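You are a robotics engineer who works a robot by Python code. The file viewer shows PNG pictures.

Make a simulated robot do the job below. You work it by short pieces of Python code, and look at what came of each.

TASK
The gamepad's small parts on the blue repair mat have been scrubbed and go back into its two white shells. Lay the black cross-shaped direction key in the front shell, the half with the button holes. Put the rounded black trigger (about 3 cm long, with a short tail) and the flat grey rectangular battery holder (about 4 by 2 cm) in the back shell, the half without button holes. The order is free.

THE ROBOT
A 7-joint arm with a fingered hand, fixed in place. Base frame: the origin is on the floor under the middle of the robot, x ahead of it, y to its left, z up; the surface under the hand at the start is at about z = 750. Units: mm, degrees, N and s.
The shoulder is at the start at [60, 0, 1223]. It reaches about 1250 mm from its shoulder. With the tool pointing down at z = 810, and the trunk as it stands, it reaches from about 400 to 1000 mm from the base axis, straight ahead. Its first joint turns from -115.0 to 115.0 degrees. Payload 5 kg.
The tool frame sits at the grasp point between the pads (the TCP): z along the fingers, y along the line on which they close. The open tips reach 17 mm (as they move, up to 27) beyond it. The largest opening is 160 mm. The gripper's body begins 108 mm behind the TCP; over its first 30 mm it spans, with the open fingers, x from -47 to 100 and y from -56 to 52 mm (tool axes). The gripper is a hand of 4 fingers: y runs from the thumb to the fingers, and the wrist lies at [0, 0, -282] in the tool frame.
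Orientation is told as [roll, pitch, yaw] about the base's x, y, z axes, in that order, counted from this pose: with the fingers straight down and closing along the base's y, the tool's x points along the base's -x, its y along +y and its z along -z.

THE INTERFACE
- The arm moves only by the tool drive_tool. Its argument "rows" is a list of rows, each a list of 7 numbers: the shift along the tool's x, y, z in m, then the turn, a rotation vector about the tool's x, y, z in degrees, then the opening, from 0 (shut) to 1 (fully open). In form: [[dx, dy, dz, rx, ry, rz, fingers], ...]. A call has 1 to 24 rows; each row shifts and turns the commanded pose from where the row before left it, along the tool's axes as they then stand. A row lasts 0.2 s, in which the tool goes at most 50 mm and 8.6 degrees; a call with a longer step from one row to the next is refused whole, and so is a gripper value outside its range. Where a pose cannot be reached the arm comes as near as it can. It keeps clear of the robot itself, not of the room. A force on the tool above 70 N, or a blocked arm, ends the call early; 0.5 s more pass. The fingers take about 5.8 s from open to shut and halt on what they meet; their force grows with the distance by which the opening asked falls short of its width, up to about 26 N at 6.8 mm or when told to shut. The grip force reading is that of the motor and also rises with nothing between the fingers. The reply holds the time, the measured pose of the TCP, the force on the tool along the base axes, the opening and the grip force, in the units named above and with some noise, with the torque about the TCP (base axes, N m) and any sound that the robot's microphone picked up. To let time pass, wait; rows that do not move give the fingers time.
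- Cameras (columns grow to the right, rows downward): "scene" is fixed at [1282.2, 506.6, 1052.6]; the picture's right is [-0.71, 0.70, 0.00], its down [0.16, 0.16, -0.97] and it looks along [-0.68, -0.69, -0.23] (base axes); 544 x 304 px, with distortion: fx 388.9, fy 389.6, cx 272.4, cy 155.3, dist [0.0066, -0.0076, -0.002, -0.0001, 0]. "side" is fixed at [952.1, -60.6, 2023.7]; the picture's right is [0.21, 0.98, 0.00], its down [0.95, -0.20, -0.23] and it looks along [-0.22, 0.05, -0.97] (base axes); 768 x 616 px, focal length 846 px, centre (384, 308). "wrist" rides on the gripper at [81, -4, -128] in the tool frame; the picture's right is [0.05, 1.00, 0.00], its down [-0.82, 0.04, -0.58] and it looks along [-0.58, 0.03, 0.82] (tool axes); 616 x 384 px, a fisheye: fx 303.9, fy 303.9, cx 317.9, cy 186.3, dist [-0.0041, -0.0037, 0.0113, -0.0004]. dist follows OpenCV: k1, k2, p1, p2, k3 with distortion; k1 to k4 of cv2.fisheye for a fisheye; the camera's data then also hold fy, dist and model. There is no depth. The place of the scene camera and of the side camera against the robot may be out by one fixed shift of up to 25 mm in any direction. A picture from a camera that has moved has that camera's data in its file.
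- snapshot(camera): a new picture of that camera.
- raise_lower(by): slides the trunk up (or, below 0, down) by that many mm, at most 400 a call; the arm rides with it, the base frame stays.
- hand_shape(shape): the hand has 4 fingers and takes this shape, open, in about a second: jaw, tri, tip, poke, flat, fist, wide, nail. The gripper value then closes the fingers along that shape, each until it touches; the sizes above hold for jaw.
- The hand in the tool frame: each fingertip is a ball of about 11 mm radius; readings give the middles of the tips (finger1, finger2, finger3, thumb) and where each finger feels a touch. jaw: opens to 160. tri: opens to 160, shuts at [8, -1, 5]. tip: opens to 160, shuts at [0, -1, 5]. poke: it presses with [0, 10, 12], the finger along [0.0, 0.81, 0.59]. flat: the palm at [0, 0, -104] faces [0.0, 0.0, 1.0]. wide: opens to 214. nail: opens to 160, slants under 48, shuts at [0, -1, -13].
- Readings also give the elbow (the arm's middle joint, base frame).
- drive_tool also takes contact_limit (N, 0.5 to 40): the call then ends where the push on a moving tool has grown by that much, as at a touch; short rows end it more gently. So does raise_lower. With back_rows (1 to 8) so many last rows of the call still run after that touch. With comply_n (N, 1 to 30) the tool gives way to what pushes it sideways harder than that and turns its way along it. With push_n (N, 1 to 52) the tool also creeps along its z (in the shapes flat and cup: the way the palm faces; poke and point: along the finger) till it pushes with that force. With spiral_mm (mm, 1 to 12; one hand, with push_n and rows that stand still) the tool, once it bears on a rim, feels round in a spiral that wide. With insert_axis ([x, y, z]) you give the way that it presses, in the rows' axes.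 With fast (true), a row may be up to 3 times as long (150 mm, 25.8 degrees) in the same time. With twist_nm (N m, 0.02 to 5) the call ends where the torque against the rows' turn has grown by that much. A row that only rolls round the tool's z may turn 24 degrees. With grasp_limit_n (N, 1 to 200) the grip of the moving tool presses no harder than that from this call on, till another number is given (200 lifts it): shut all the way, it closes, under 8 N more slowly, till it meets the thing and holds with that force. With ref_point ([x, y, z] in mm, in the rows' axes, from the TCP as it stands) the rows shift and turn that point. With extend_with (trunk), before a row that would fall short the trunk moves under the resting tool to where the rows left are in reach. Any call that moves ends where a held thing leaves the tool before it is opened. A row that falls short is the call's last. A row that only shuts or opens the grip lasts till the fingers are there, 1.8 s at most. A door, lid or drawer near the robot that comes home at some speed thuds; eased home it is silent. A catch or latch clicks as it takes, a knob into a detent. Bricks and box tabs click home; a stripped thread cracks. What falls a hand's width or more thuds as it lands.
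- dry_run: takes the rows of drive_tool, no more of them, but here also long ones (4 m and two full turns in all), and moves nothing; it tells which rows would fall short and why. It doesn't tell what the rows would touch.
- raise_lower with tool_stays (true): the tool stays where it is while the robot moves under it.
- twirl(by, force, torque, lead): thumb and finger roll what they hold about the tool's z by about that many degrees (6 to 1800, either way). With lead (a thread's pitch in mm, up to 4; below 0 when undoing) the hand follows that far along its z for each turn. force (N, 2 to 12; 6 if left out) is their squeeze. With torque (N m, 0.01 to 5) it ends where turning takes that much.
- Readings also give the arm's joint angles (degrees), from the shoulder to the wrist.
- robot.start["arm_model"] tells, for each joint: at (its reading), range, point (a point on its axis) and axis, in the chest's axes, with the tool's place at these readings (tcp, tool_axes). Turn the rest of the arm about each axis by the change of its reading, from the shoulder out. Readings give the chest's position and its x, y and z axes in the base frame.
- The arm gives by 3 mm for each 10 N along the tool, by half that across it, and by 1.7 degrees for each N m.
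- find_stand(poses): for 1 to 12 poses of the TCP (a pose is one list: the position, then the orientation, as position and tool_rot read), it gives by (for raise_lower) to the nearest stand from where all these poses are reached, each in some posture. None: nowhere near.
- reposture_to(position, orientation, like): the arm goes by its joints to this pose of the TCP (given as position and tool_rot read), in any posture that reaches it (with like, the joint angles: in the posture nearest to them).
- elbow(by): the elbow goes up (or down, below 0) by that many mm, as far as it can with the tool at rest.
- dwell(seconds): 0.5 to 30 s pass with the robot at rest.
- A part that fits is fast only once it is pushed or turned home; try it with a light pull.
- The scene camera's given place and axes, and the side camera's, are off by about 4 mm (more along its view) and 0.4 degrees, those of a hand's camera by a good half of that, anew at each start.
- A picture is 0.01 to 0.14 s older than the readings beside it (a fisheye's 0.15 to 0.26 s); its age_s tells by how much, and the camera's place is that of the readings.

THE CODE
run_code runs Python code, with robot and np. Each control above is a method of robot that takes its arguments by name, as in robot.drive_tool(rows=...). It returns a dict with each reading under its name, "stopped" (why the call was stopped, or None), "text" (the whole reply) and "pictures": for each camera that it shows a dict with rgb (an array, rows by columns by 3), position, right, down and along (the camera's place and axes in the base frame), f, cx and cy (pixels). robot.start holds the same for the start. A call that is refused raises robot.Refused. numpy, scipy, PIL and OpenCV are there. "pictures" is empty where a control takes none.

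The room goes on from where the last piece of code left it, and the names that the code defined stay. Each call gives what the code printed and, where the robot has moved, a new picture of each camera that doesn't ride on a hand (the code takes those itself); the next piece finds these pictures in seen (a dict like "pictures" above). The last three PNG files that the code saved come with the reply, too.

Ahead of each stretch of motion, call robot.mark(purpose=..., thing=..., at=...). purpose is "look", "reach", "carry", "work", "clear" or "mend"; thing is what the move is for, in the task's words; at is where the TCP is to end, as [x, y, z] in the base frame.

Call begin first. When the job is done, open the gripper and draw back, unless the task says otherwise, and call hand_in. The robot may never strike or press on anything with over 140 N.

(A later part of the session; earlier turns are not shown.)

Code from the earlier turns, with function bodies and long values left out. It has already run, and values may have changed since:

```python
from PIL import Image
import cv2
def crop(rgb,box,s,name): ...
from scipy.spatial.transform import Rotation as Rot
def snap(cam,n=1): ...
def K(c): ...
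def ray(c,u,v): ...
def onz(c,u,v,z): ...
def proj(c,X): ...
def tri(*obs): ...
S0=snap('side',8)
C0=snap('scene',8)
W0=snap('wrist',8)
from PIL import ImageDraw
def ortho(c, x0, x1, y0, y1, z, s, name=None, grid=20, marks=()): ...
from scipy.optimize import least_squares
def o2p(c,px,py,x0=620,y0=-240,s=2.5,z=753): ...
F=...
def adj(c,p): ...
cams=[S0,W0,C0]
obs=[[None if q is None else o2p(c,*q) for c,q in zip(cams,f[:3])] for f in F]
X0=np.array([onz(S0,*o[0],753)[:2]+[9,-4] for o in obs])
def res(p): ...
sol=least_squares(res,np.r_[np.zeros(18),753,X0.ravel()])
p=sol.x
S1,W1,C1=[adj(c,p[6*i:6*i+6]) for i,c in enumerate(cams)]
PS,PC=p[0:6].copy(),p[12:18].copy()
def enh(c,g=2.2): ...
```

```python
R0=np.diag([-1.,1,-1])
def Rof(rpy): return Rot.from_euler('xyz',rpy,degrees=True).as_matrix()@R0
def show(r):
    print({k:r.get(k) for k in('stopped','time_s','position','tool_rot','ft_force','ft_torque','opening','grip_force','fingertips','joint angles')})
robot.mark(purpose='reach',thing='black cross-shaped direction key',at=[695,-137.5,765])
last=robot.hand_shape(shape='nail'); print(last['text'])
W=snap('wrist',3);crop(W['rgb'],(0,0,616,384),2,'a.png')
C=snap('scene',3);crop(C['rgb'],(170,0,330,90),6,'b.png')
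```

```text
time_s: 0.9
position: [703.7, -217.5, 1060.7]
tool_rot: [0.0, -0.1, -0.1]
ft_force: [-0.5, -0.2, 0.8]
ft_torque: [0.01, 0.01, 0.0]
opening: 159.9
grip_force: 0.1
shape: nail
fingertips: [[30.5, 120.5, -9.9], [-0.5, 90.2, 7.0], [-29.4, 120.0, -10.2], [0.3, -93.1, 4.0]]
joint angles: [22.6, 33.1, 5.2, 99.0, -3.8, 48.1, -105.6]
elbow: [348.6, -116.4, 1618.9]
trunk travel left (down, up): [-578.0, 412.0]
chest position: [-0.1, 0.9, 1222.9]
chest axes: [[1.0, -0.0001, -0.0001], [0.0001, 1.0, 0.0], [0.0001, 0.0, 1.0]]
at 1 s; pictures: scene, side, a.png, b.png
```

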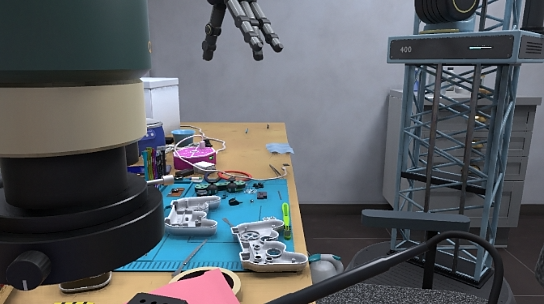

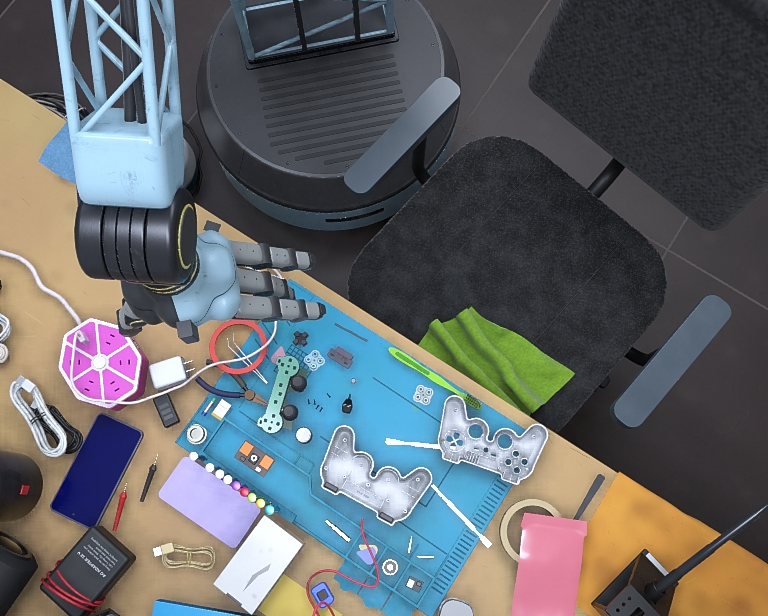

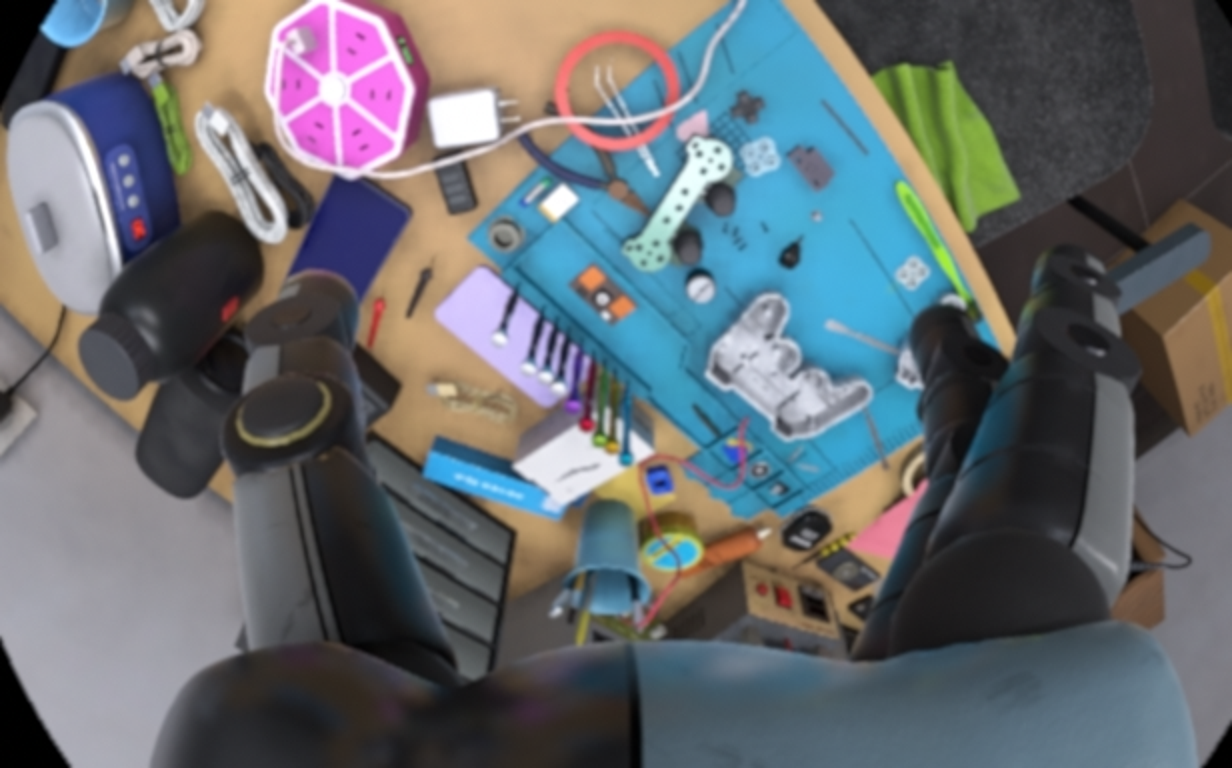

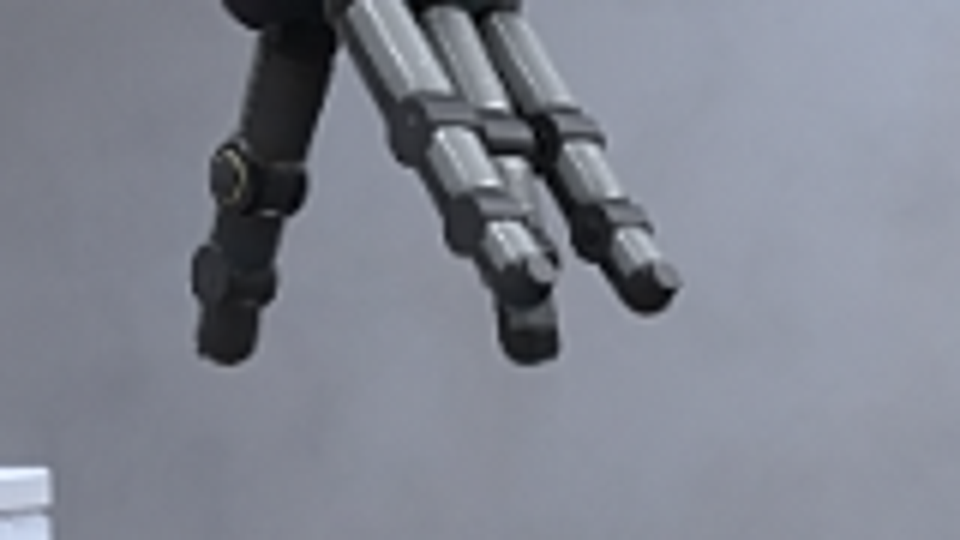

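```python
from scipy.spatial.transform import Slerp
cur={'p':np.array(last['position'],float),'R':Rof(last['tool_rot']),'g':1.0}
def sync(r):
    cur['p']=np.array(r['position'],float);cur['R']=Rof(r['tool_rot'])
def torows(poses):
    p,R=cur['p'],cur['R'];rows=[]
    for q,Q,g in poses:
        rows.append([*(R.T@(q-p)/1000),*np.degrees(Rot.from_matrix(R.T@Q).as_rotvec()),float(np.clip(g,0,1))]);p,R=q,Q
    return [[float(x) for x in r] for r in rows]
def ease(t): return t*t*(3-2*t)
def line(p1,rpy,n,g=None,gn=None):
    p1=np.array(p1,float);R1=Rof(rpy) if np.ndim(rpy)==1 else rpy
    sl=Slerp([0,1],Rot.from_matrix([cur['R'],R1]));g0=cur['g'];g=g0 if g is None else g;gn=gn or n
    return [(cur['p']+(p1-cur['p'])*ease(i/n),sl(ease(i/n)).as_matrix(),g0+(g-g0)*min(1,i/gn)) for i in range(1,n+1)]
def run(poses,**kw):
    global last
    last=robot.drive_tool(rows=torows(poses),**kw)
    cur['p'],cur['R'],cur['g']=poses[-1]
    if last['stopped'] or 'push_n' in kw: sync(last)
    print(last['text']);return last
ps=line([695,-137.5,815],[0,0,-26],24,g=34/160,gn=23)
print(robot.dry_run(rows=torows(ps))['text'])
run(ps)
Wa=snap('wrist',5);crop(Wa['rgb'],(0,0,616,384),2,'a.png')
C=snap('scene',4);crop(C['rgb'],(190,90,330,210),7,'b.png')
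ortho(Wa,640,780,-200,-40,755,6,'c.png',10)
```

```text
every row is in reach
fingertips at the last pose, as now bent (base frame): [[720.0, -16.0, 825.0], [734.0, -56.0, 808.0], [774.0, -43.0, 825.0], [654.0, -221.0, 811.0]]
time_s: 6.2
position: [696.2, -138.0, 816.3]
tool_rot: [-0.2, 0.1, -26.0]
ft_force: [0.2, -0.5, -0.6]
ft_torque: [0.0, -0.02, -0.01]
opening: 34.8
grip_force: 0.0
shape: nail
fingertips: [[29.6, 123.0, -12.6], [-0.5, 25.2, -12.9], [-29.7, 122.7, -12.5], [0.2, -31.4, -14.2]]
joint angles: [10.8, 51.9, -1.8, 103.4, 3.0, 25.0, -78.7]
elbow: [470.2, -81.3, 1496.7]
joints allow a turn about the tool's z of: [300.0, -150.0]
trunk travel left (down, up): [-578.0, 412.0]
chest position: [-0.1, 0.9, 1223.1]
chest axes: [[1.0, 0.0, -0.0001], [0.0, 1.0, 0.0], [0.0001, 0.0, 1.0]]
at 6 s; pictures: scene, side, a.png, b.png, c.png
```

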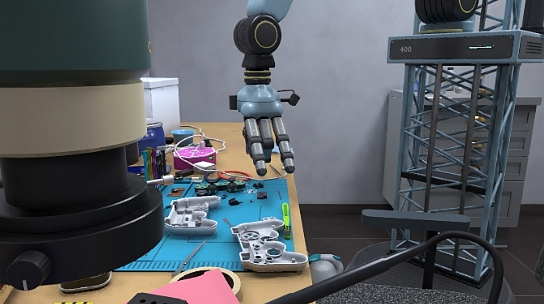

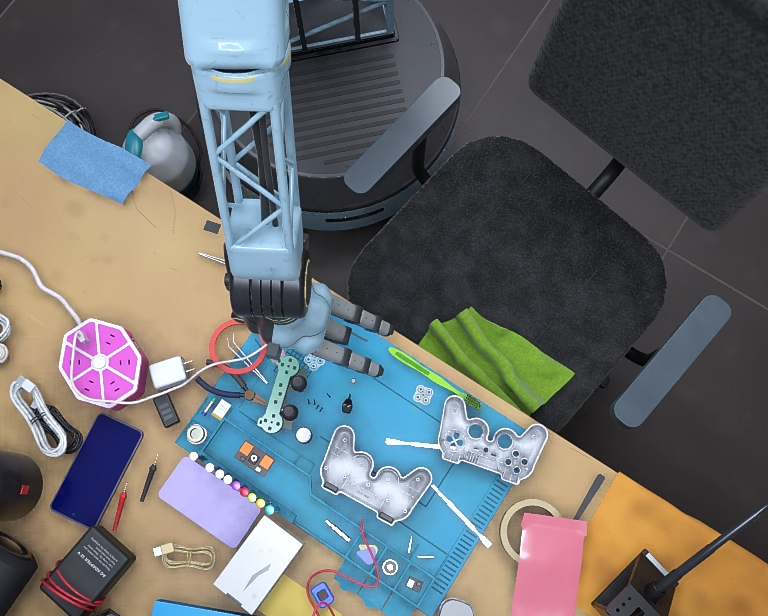

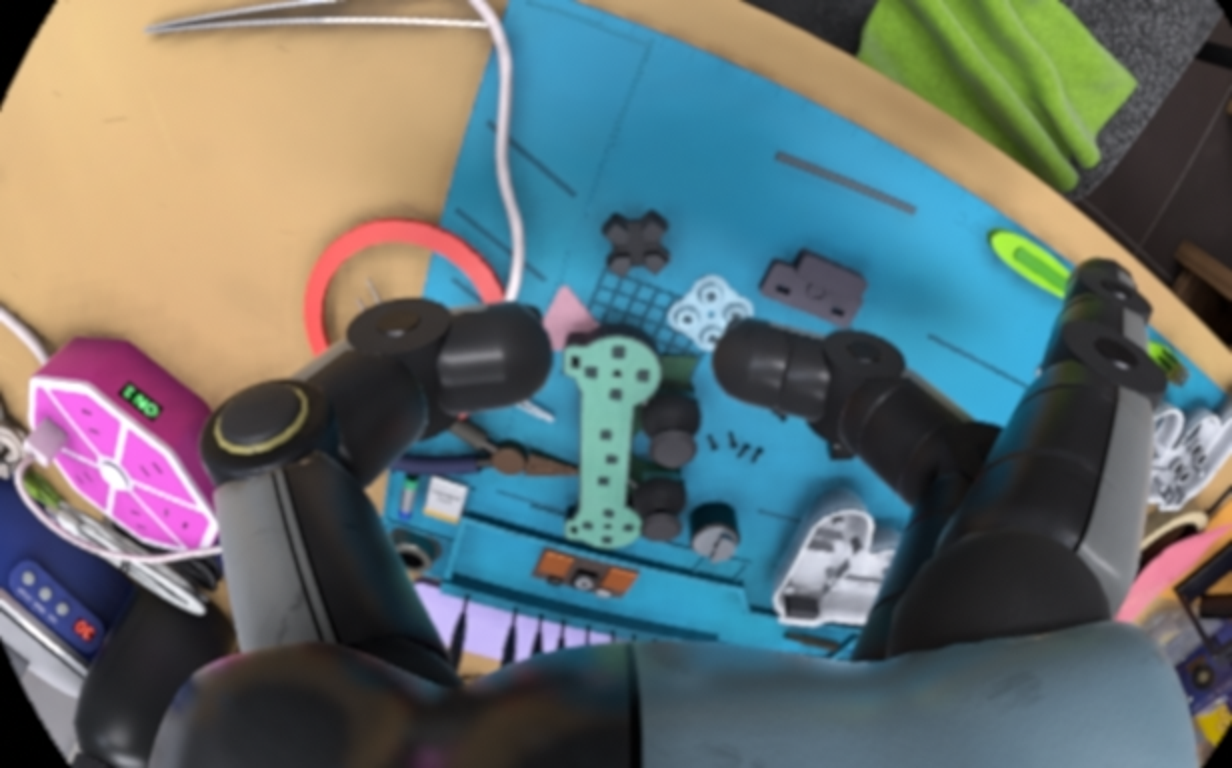

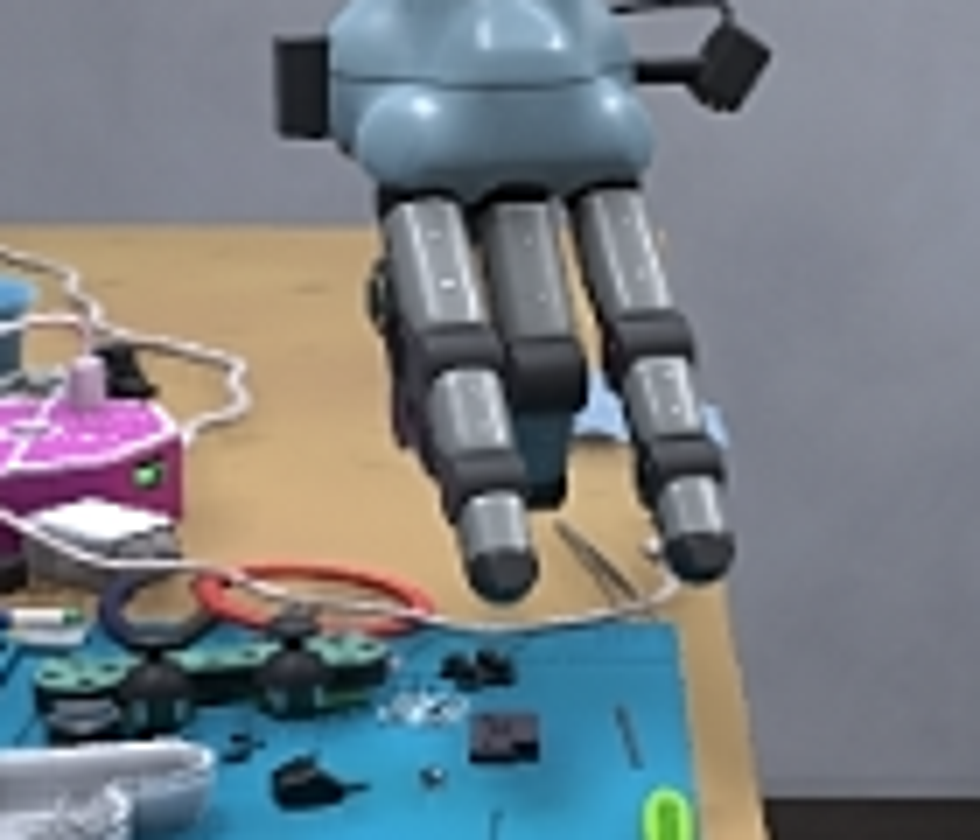

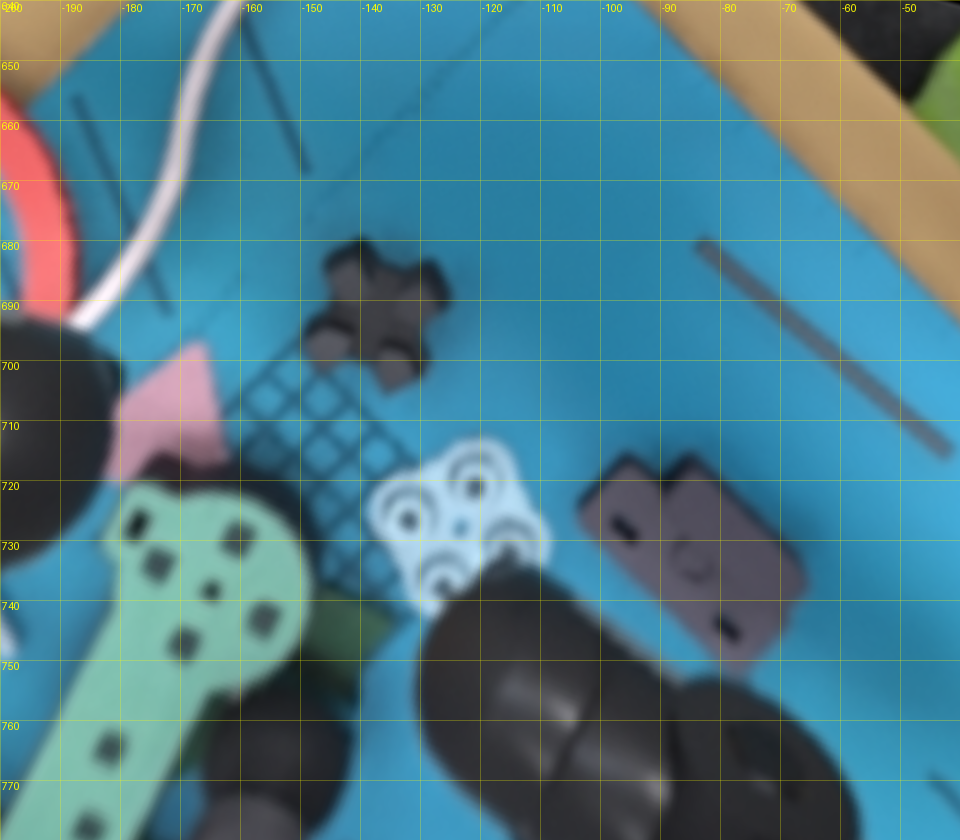

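```python
def totool(c,r,u,v,x):
    o,d=ray(c,u,v);R=Rof(r['tool_rot']);o=R.T@(o-np.array(r['position']));d=R.T@d
    return (o+d*(x-o[0])/d[0]).round(1)
for n,u,v,x in[('th dip',398,325,12),('th dip edge',348,335,12),('th pip',262,418,14),('f dip',862,355,11),('f dip edge',903,360,11),('th front',552,352,0),('f front',713,362,0)]:
    print(n,totool(Wa,last,u/2-.5,v/2-.5,x))
R=Rof(last['tool_rot']);tips=np.array(last['position'])+np.array(last['fingertips'])@R.T
print(tips.round(1),(proj(Wa,tips)+.5)*2)
def bright(c,g=.55): return enh(c,g)
crop(bright(Wa)['rgb'],(250,80,450,200),6,'a.png')
crop(bright(C)['rgb'],(240,150,310,185),14,'b.png')
```

```text
th dip [ 12.  -57.3 -10.7]
th dip edge [ 12.  -68.6 -15.8]
th pip [ 14.  -73.7 -49.6]
f dip [ 11.   52.2 -13.5]
f dip edge [ 11.   62.8 -14.7]
th front [  0.  -21.7  -1.6]
f front [ 0.  18.6 -3. ]
[[ 723.6  -14.4  828.5]
 [ 707.7 -115.5  829.1]
 [ 776.7  -40.7  828.3]
 [ 682.3 -166.1  830.6]] [[1102.04907917  309.68339619]
 [ 744.45662924  388.32624244]
 [1022.09050681  472.77316807]
 [ 504.71369475  379.11126418]]
at 6 s; pictures: a.png, b.png
```

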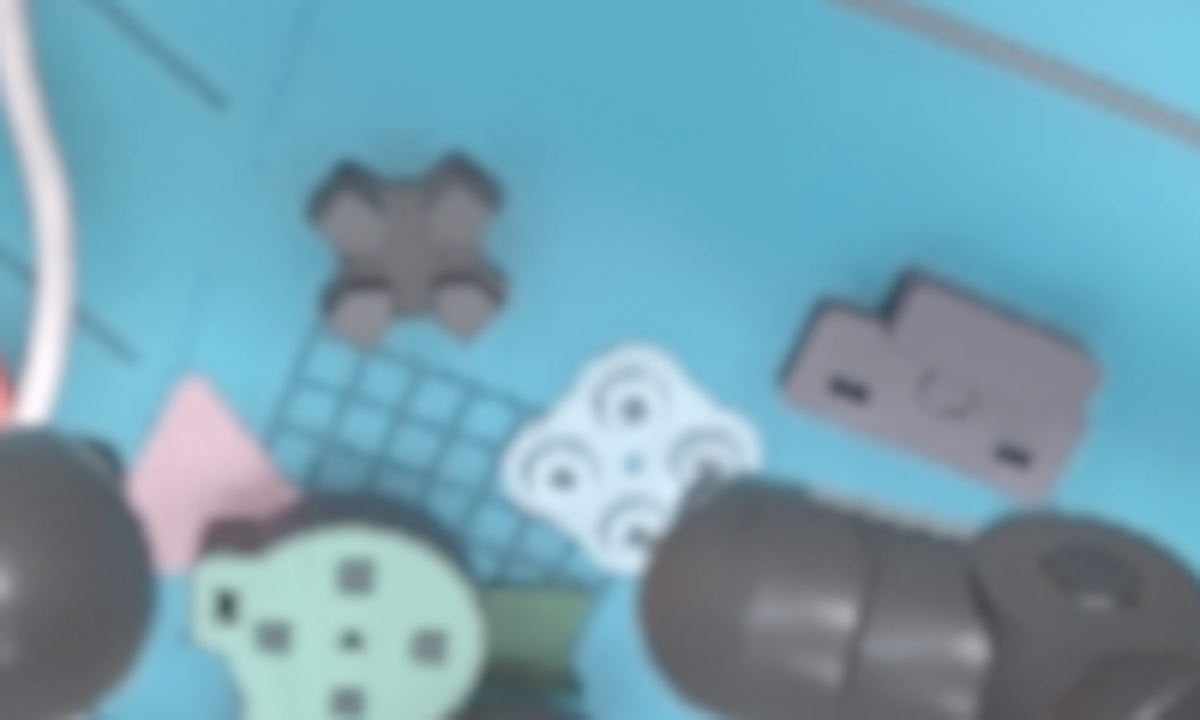

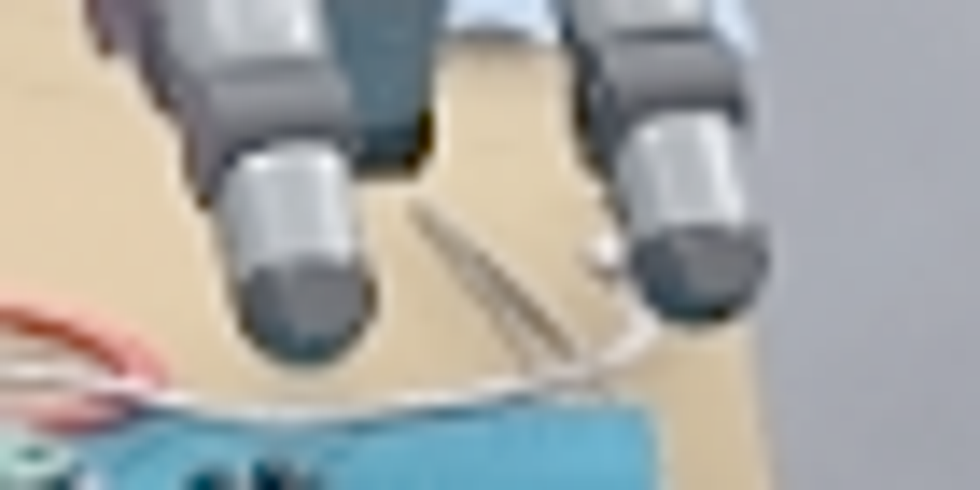

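```python
def overlay(c,centres,rad,box,s,name):
    im=Image.fromarray(c['rgb']).crop(box); im=im.resize((int(im.width*s),int(im.height*s)),Image.BICUBIC);d=ImageDraw.Draw(im)
    for X in centres:
        v=X-np.array(c['position']);v/=np.linalg.norm(v);a=np.cross(v,[.3,.5,.8]);a/=np.linalg.norm(a);b=np.cross(v,a)
        t=np.linspace(0,2*np.pi,40);uv=proj(c,X+rad*(np.outer(np.cos(t),a)+np.outer(np.sin(t),b)))
        d.line([((u+.5-box[0])*s,(w+.5-box[1])*s) for u,w in uv],fill=(255,0,0))
    im.save(name)
def tipsof(r): return np.array(r['position'])+np.array(r['fingertips'])@Rof(r['tool_rot']).T
overlay(bright(Wa),tips,11,(100,90,616,260),2.5,'a.png')
r0={'position':[703.7,-217.5,1060.7],'tool_rot':[0,-.1,-.1],'fingertips':[[30.5,120.5,-9.9],[-0.5,90.2,7.0],[-29.4,120.0,-10.2],[0.3,-93.1,4.0]]}
overlay(bright(W),tipsof(r0),11,(100,90,616,260),2.5,'b.png')
overlay(bright(adj(C,PC)),tips,11,(235,135,310,190),14,'c.png')
print({a:b for a,b in Wa.items() if a!='rgb'})
print(R.T@(Wa['position']-np.array(last['position'])))
```

```text
{'position': array([ 619.8, -105.7,  944.4]), 'right': array([ 0.3909,  0.9204, -0.0025]), 'down': array([ 0.7551, -0.3191,  0.5728]), 'along': array([ 0.5263, -0.2258, -0.8197]), 'f': 303.9, 'cx': 317.9, 'cy': 186.3, 'fy': 303.9, 'dist': array([-0.0041, -0.0037,  0.0113, -0.0004]), 'model': 'fisheye', 'age_s': 0.241}
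[  83.05070359   -4.9071279  -127.93889451]
at 6 s; pictures: a.png, b.png, c.png
```

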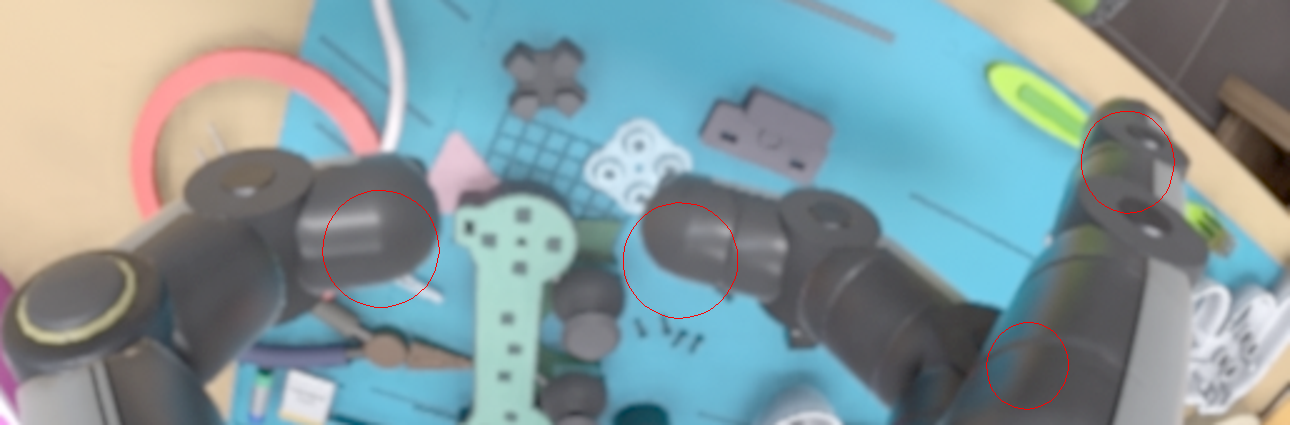

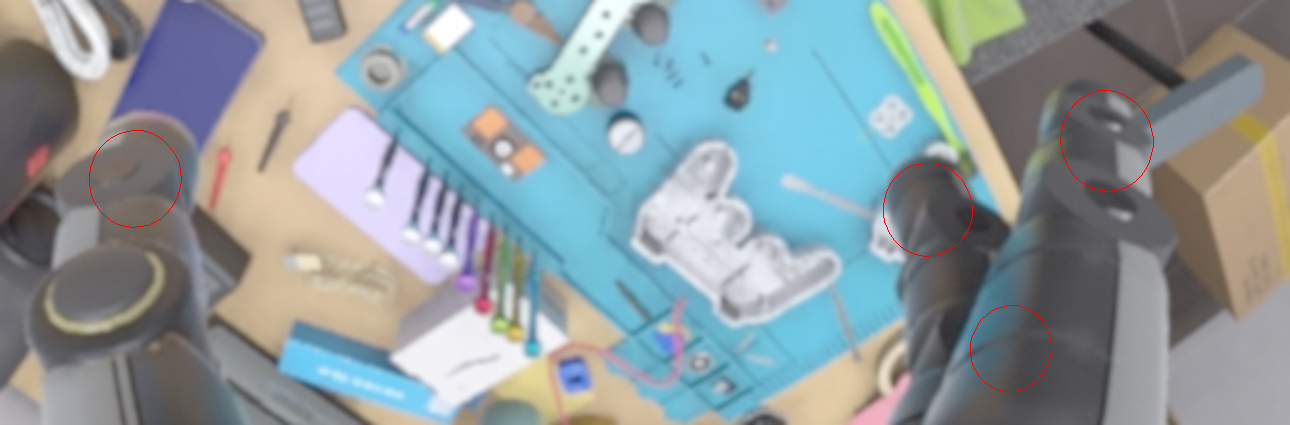

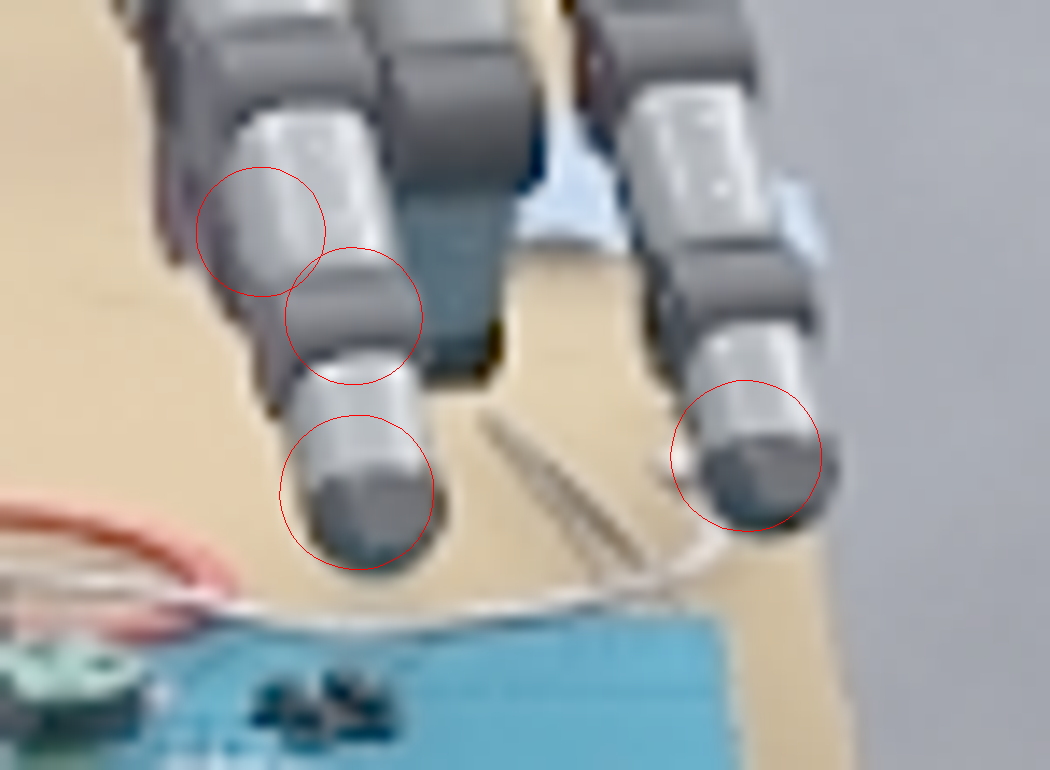

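```python
sync(last)
robot.mark(purpose='reach',thing='black cross-shaped direction key',at=[695.2,-136.2,755])
run(line([695.2,-136.2,767],[0,0,-19],7,g=30/160,gn=3))
Wb=snap('wrist',5);rb=last
crop(bright(Wb)['rgb'],(200,100,440,240),5,'a.png')
ortho(bright(Wb),650,750,-200,-80,755,8,'b.png',10)
C=snap('scene',4);crop(bright(C,.7)['rgb'],(230,150,310,215),12,'c.png')
```

```text
time_s: 8.1
position: [693.6, -135.9, 766.2]
tool_rot: [0.2, 0.1, -18.8]
ft_force: [1.2, -0.1, -0.5]
ft_torque: [0.02, 0.02, 0.01]
opening: 31.7
grip_force: 0.0
shape: nail
fingertips: [[29.9, 125.0, -15.0], [-0.6, 25.5, -11.4], [-29.8, 124.8, -14.9], [0.0, -27.6, -13.8]]
joint angles: [12.3, 56.7, 0.3, 102.0, -0.1, 21.3, -83.3]
elbow: [492.1, -95.8, 1459.3]
joints allow a turn about the tool's z of: [310.0, -140.0]
trunk travel left (down, up): [-578.0, 412.0]
chest position: [-0.1, 1.0, 1223.1]
chest axes: [[1.0, 0.0, -0.0001], [0.0, 1.0, -0.0001], [0.0001, 0.0001, 1.0]]
at 8 s; pictures: scene, side, a.png, b.png, c.png
```

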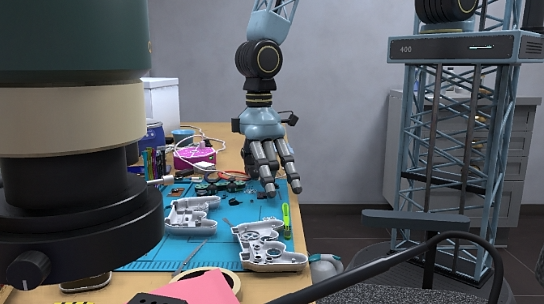

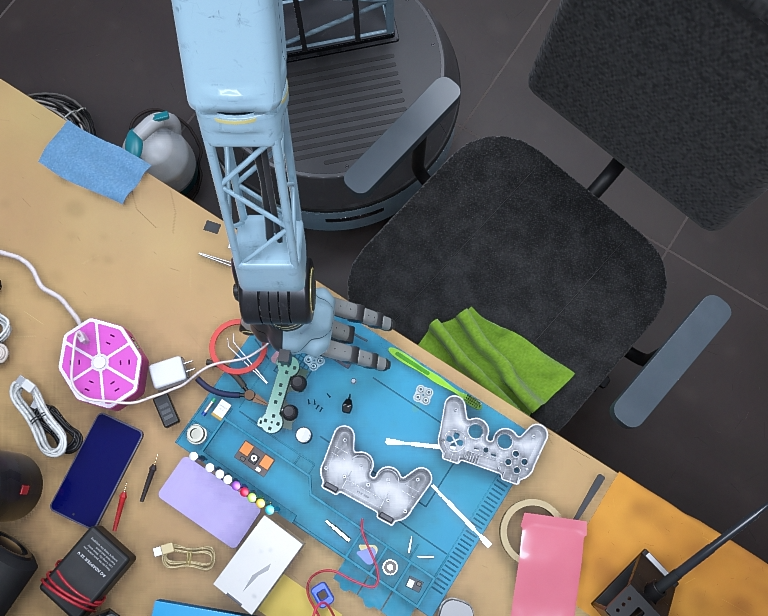

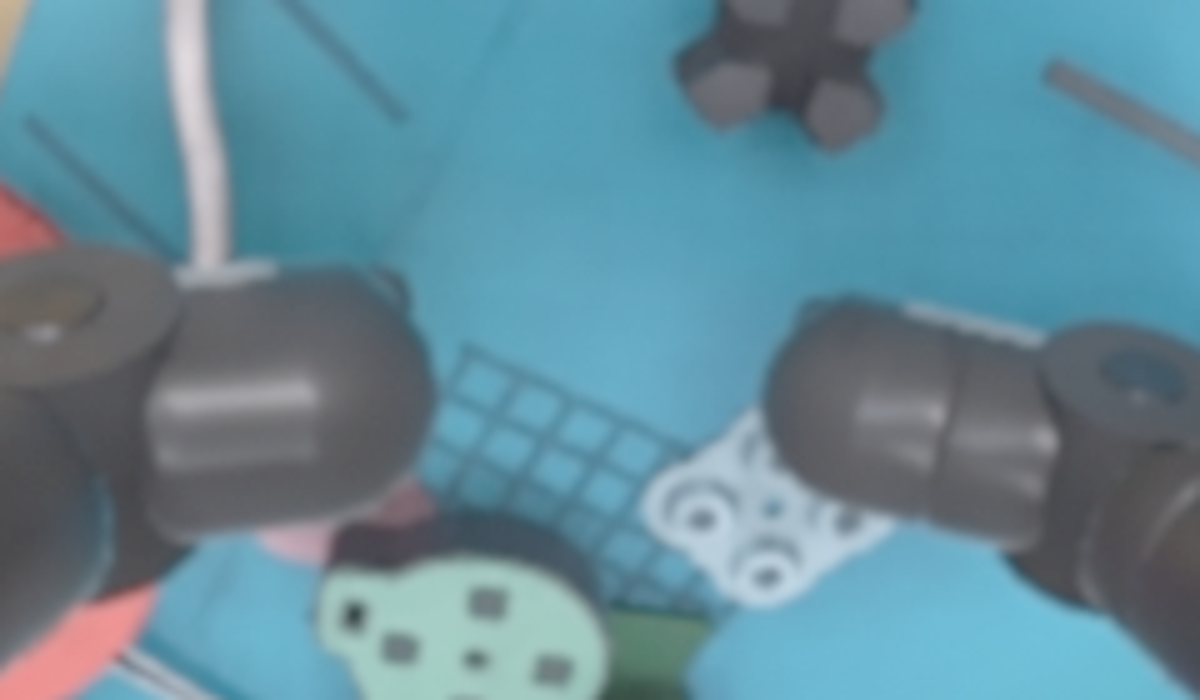

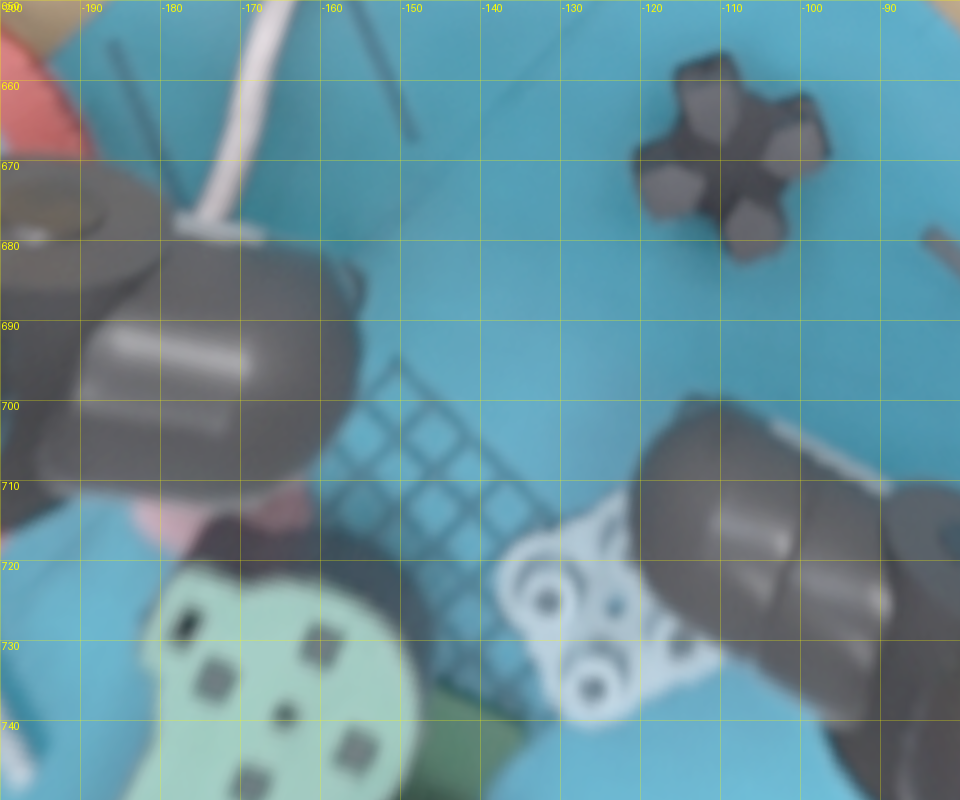

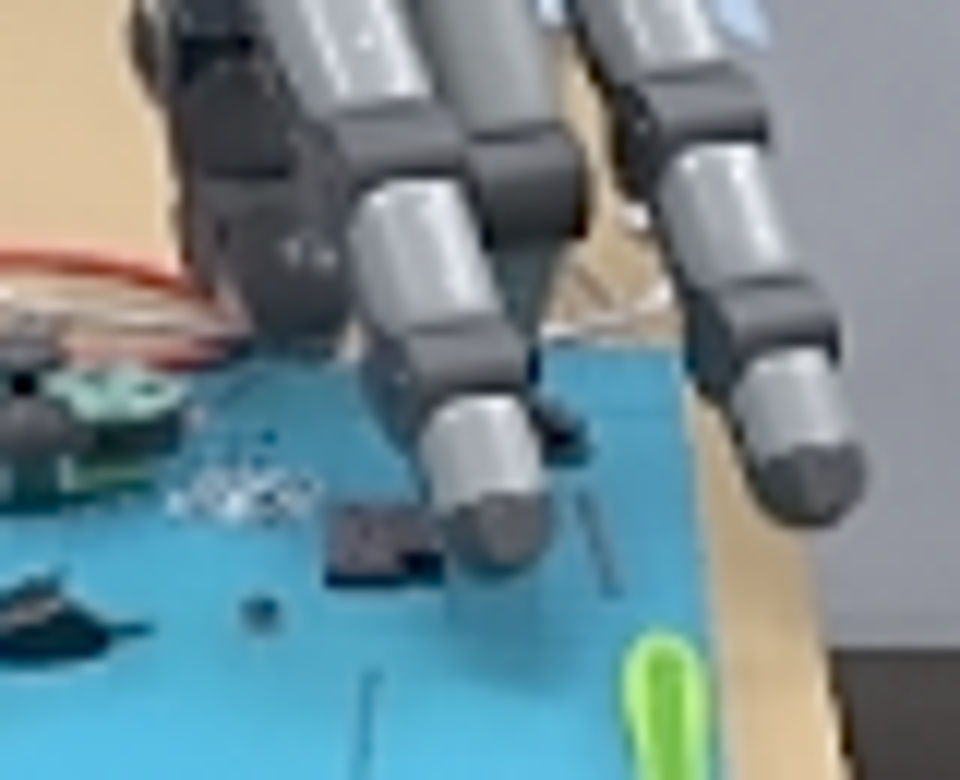

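```python
Wb2=snap('wrist',5)
crop(bright(Wb2,.7)['rgb'],(0,0,616,384),2,'a.png')
ortho(bright(Wb2),630,750,-180,-40,752,8,'b.png',10)
ortho(bright(Wa),630,750,-180,-40,752,8,'c.png',10)
print(Wb2['position'],Wb['position'])
```

```text
[ 614.9 -114.2  894.8] [ 614.9 -114.2  894.8]
at 8 s; pictures: a.png, b.png, c.png
```

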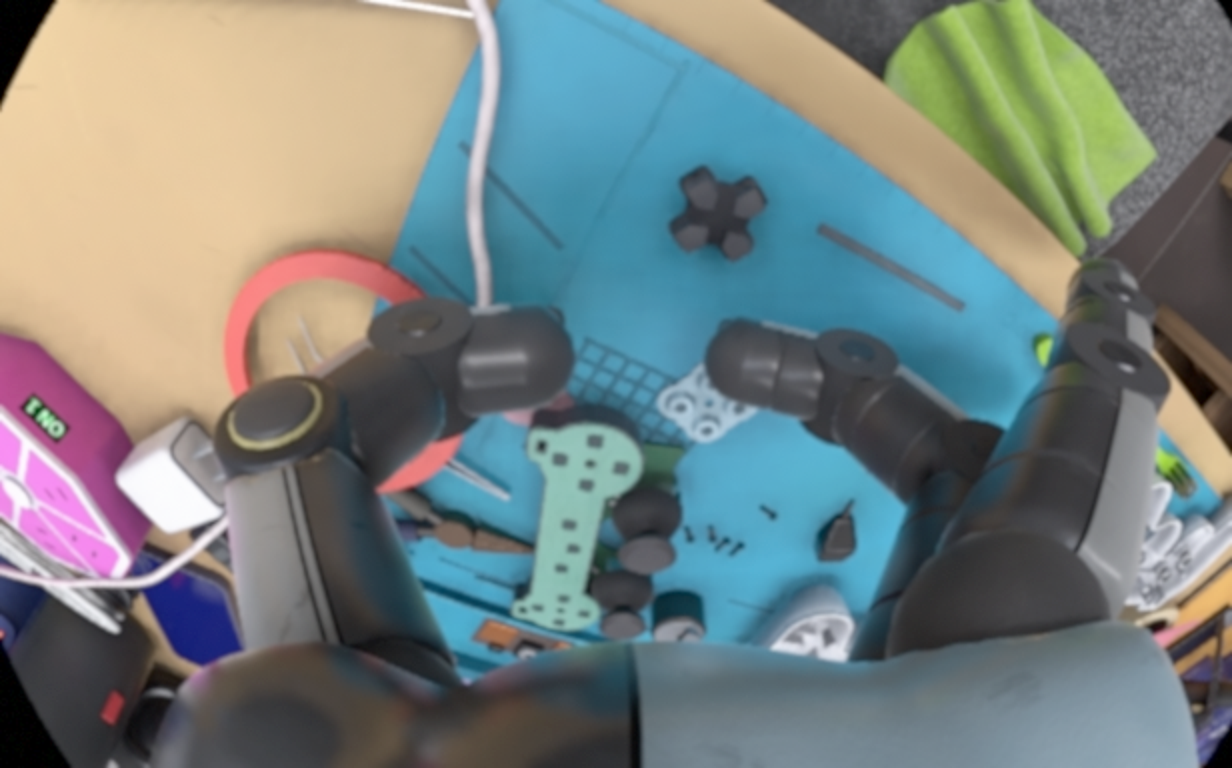

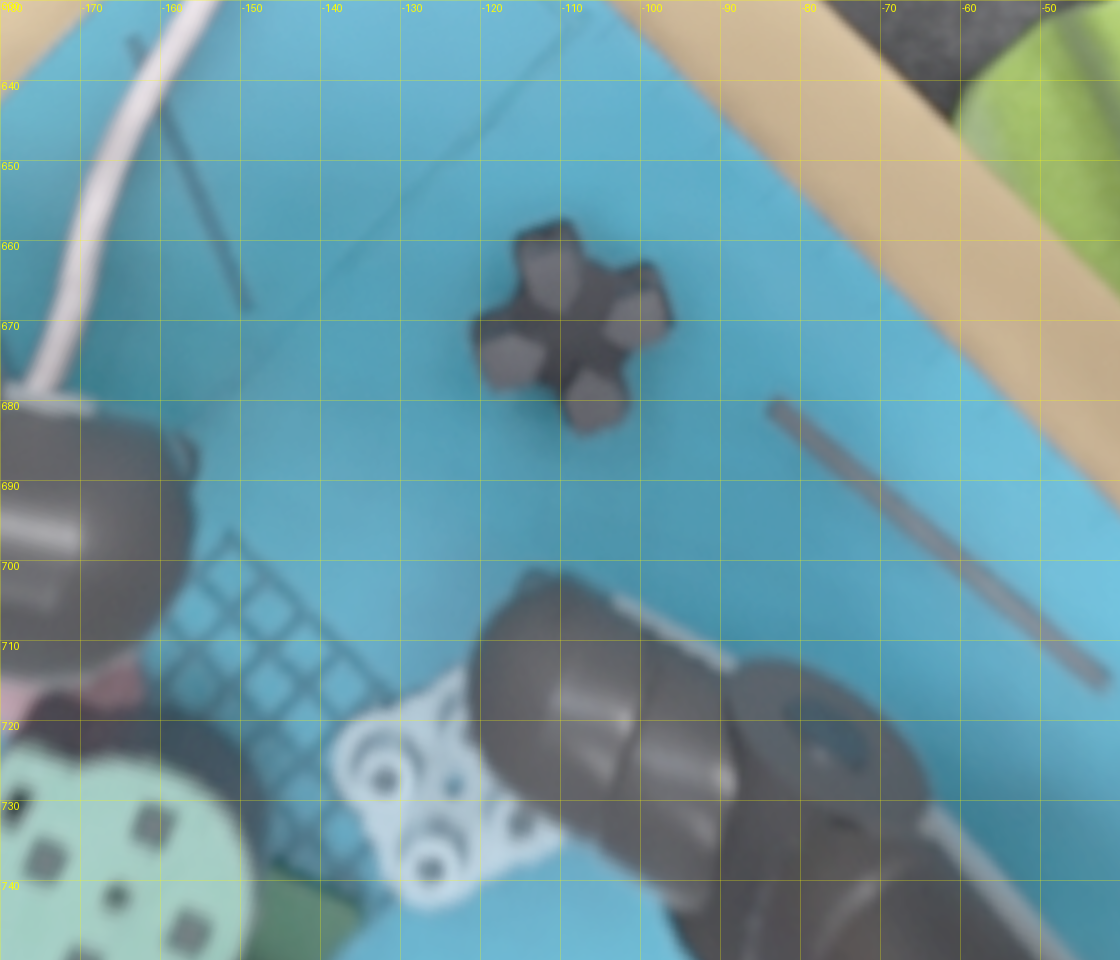

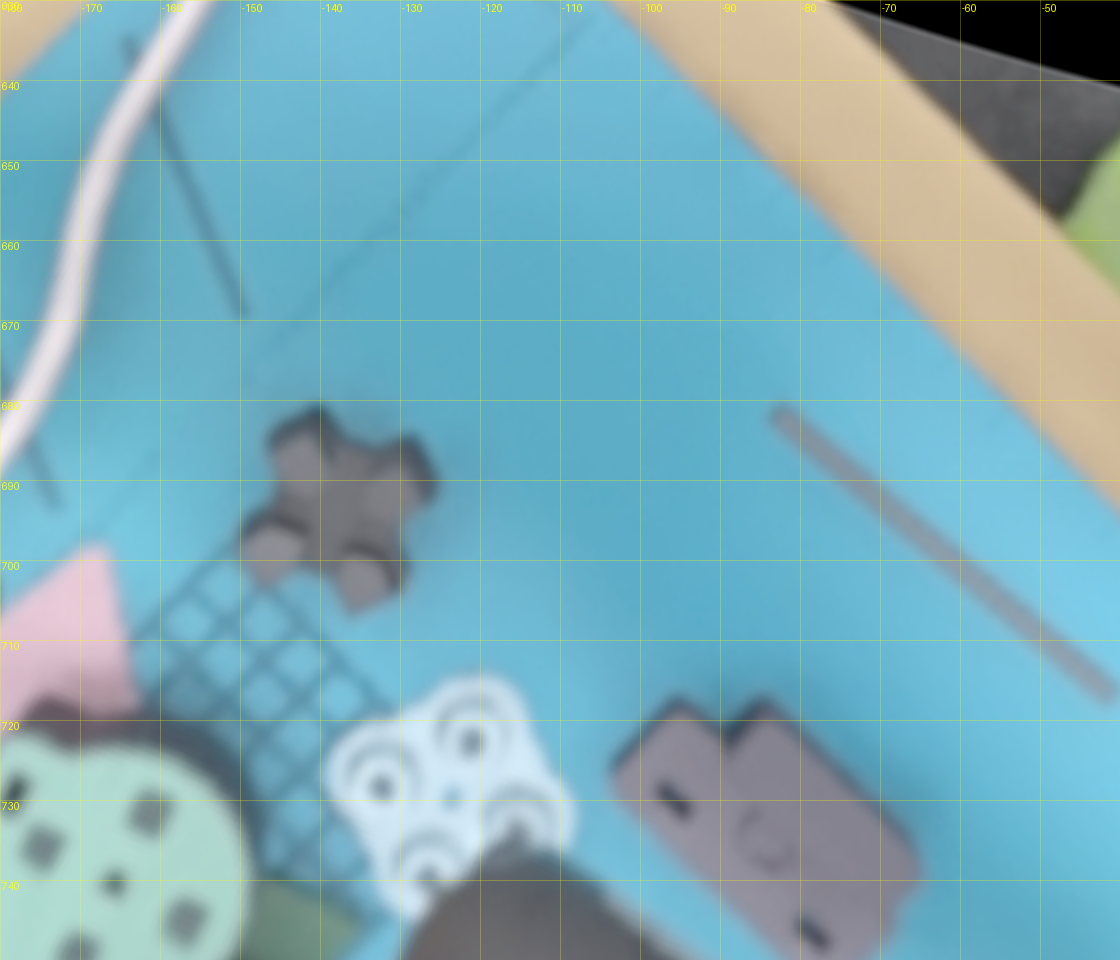

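```python
sync(last)
robot.mark(purpose='reach',thing='black cross-shaped direction key',at=[672.2,-109.6,755])
n=7
ps=line([672.2,-109.6,765],[0,0,-32],n)
ps=[(q+[0,0,9*np.sin(np.pi*(i+1)/n)],Q,g) for i,(q,Q,g) in enumerate(ps)]
run(ps)
Wc=snap('wrist',5);rc=last
crop(bright(Wc)['rgb'],(200,100,440,240),5,'a.png')
ortho(bright(Wc),630,750,-180,-40,752,8,'b.png',10)
```

```text
time_s: 9.8
position: [672.0, -109.0, 765.1]
tool_rot: [0.2, -0.1, -32.1]
ft_force: [0.7, 0.5, 0.5]
ft_torque: [0.02, 0.01, -0.01]
opening: 31.7
grip_force: 0.2
shape: nail
fingertips: [[29.9, 125.0, -15.0], [-0.6, 25.5, -11.4], [-29.8, 124.8, -14.9], [0.0, -27.6, -13.8]]
joint angles: [8.7, 55.5, -1.9, 106.3, 5.6, 18.1, -73.1]
elbow: [490.9, -68.8, 1472.2]
joints allow a turn about the tool's z of: [300.0, -160.0]
trunk travel left (down, up): [-578.0, 412.0]
chest position: [-0.0, 0.8, 1223.1]
chest axes: [[1.0, 0.0, -0.0002], [0.0, 1.0, 0.0001], [0.0002, -0.0001, 1.0]]
at 10 s; pictures: scene, side, a.png, b.png
```

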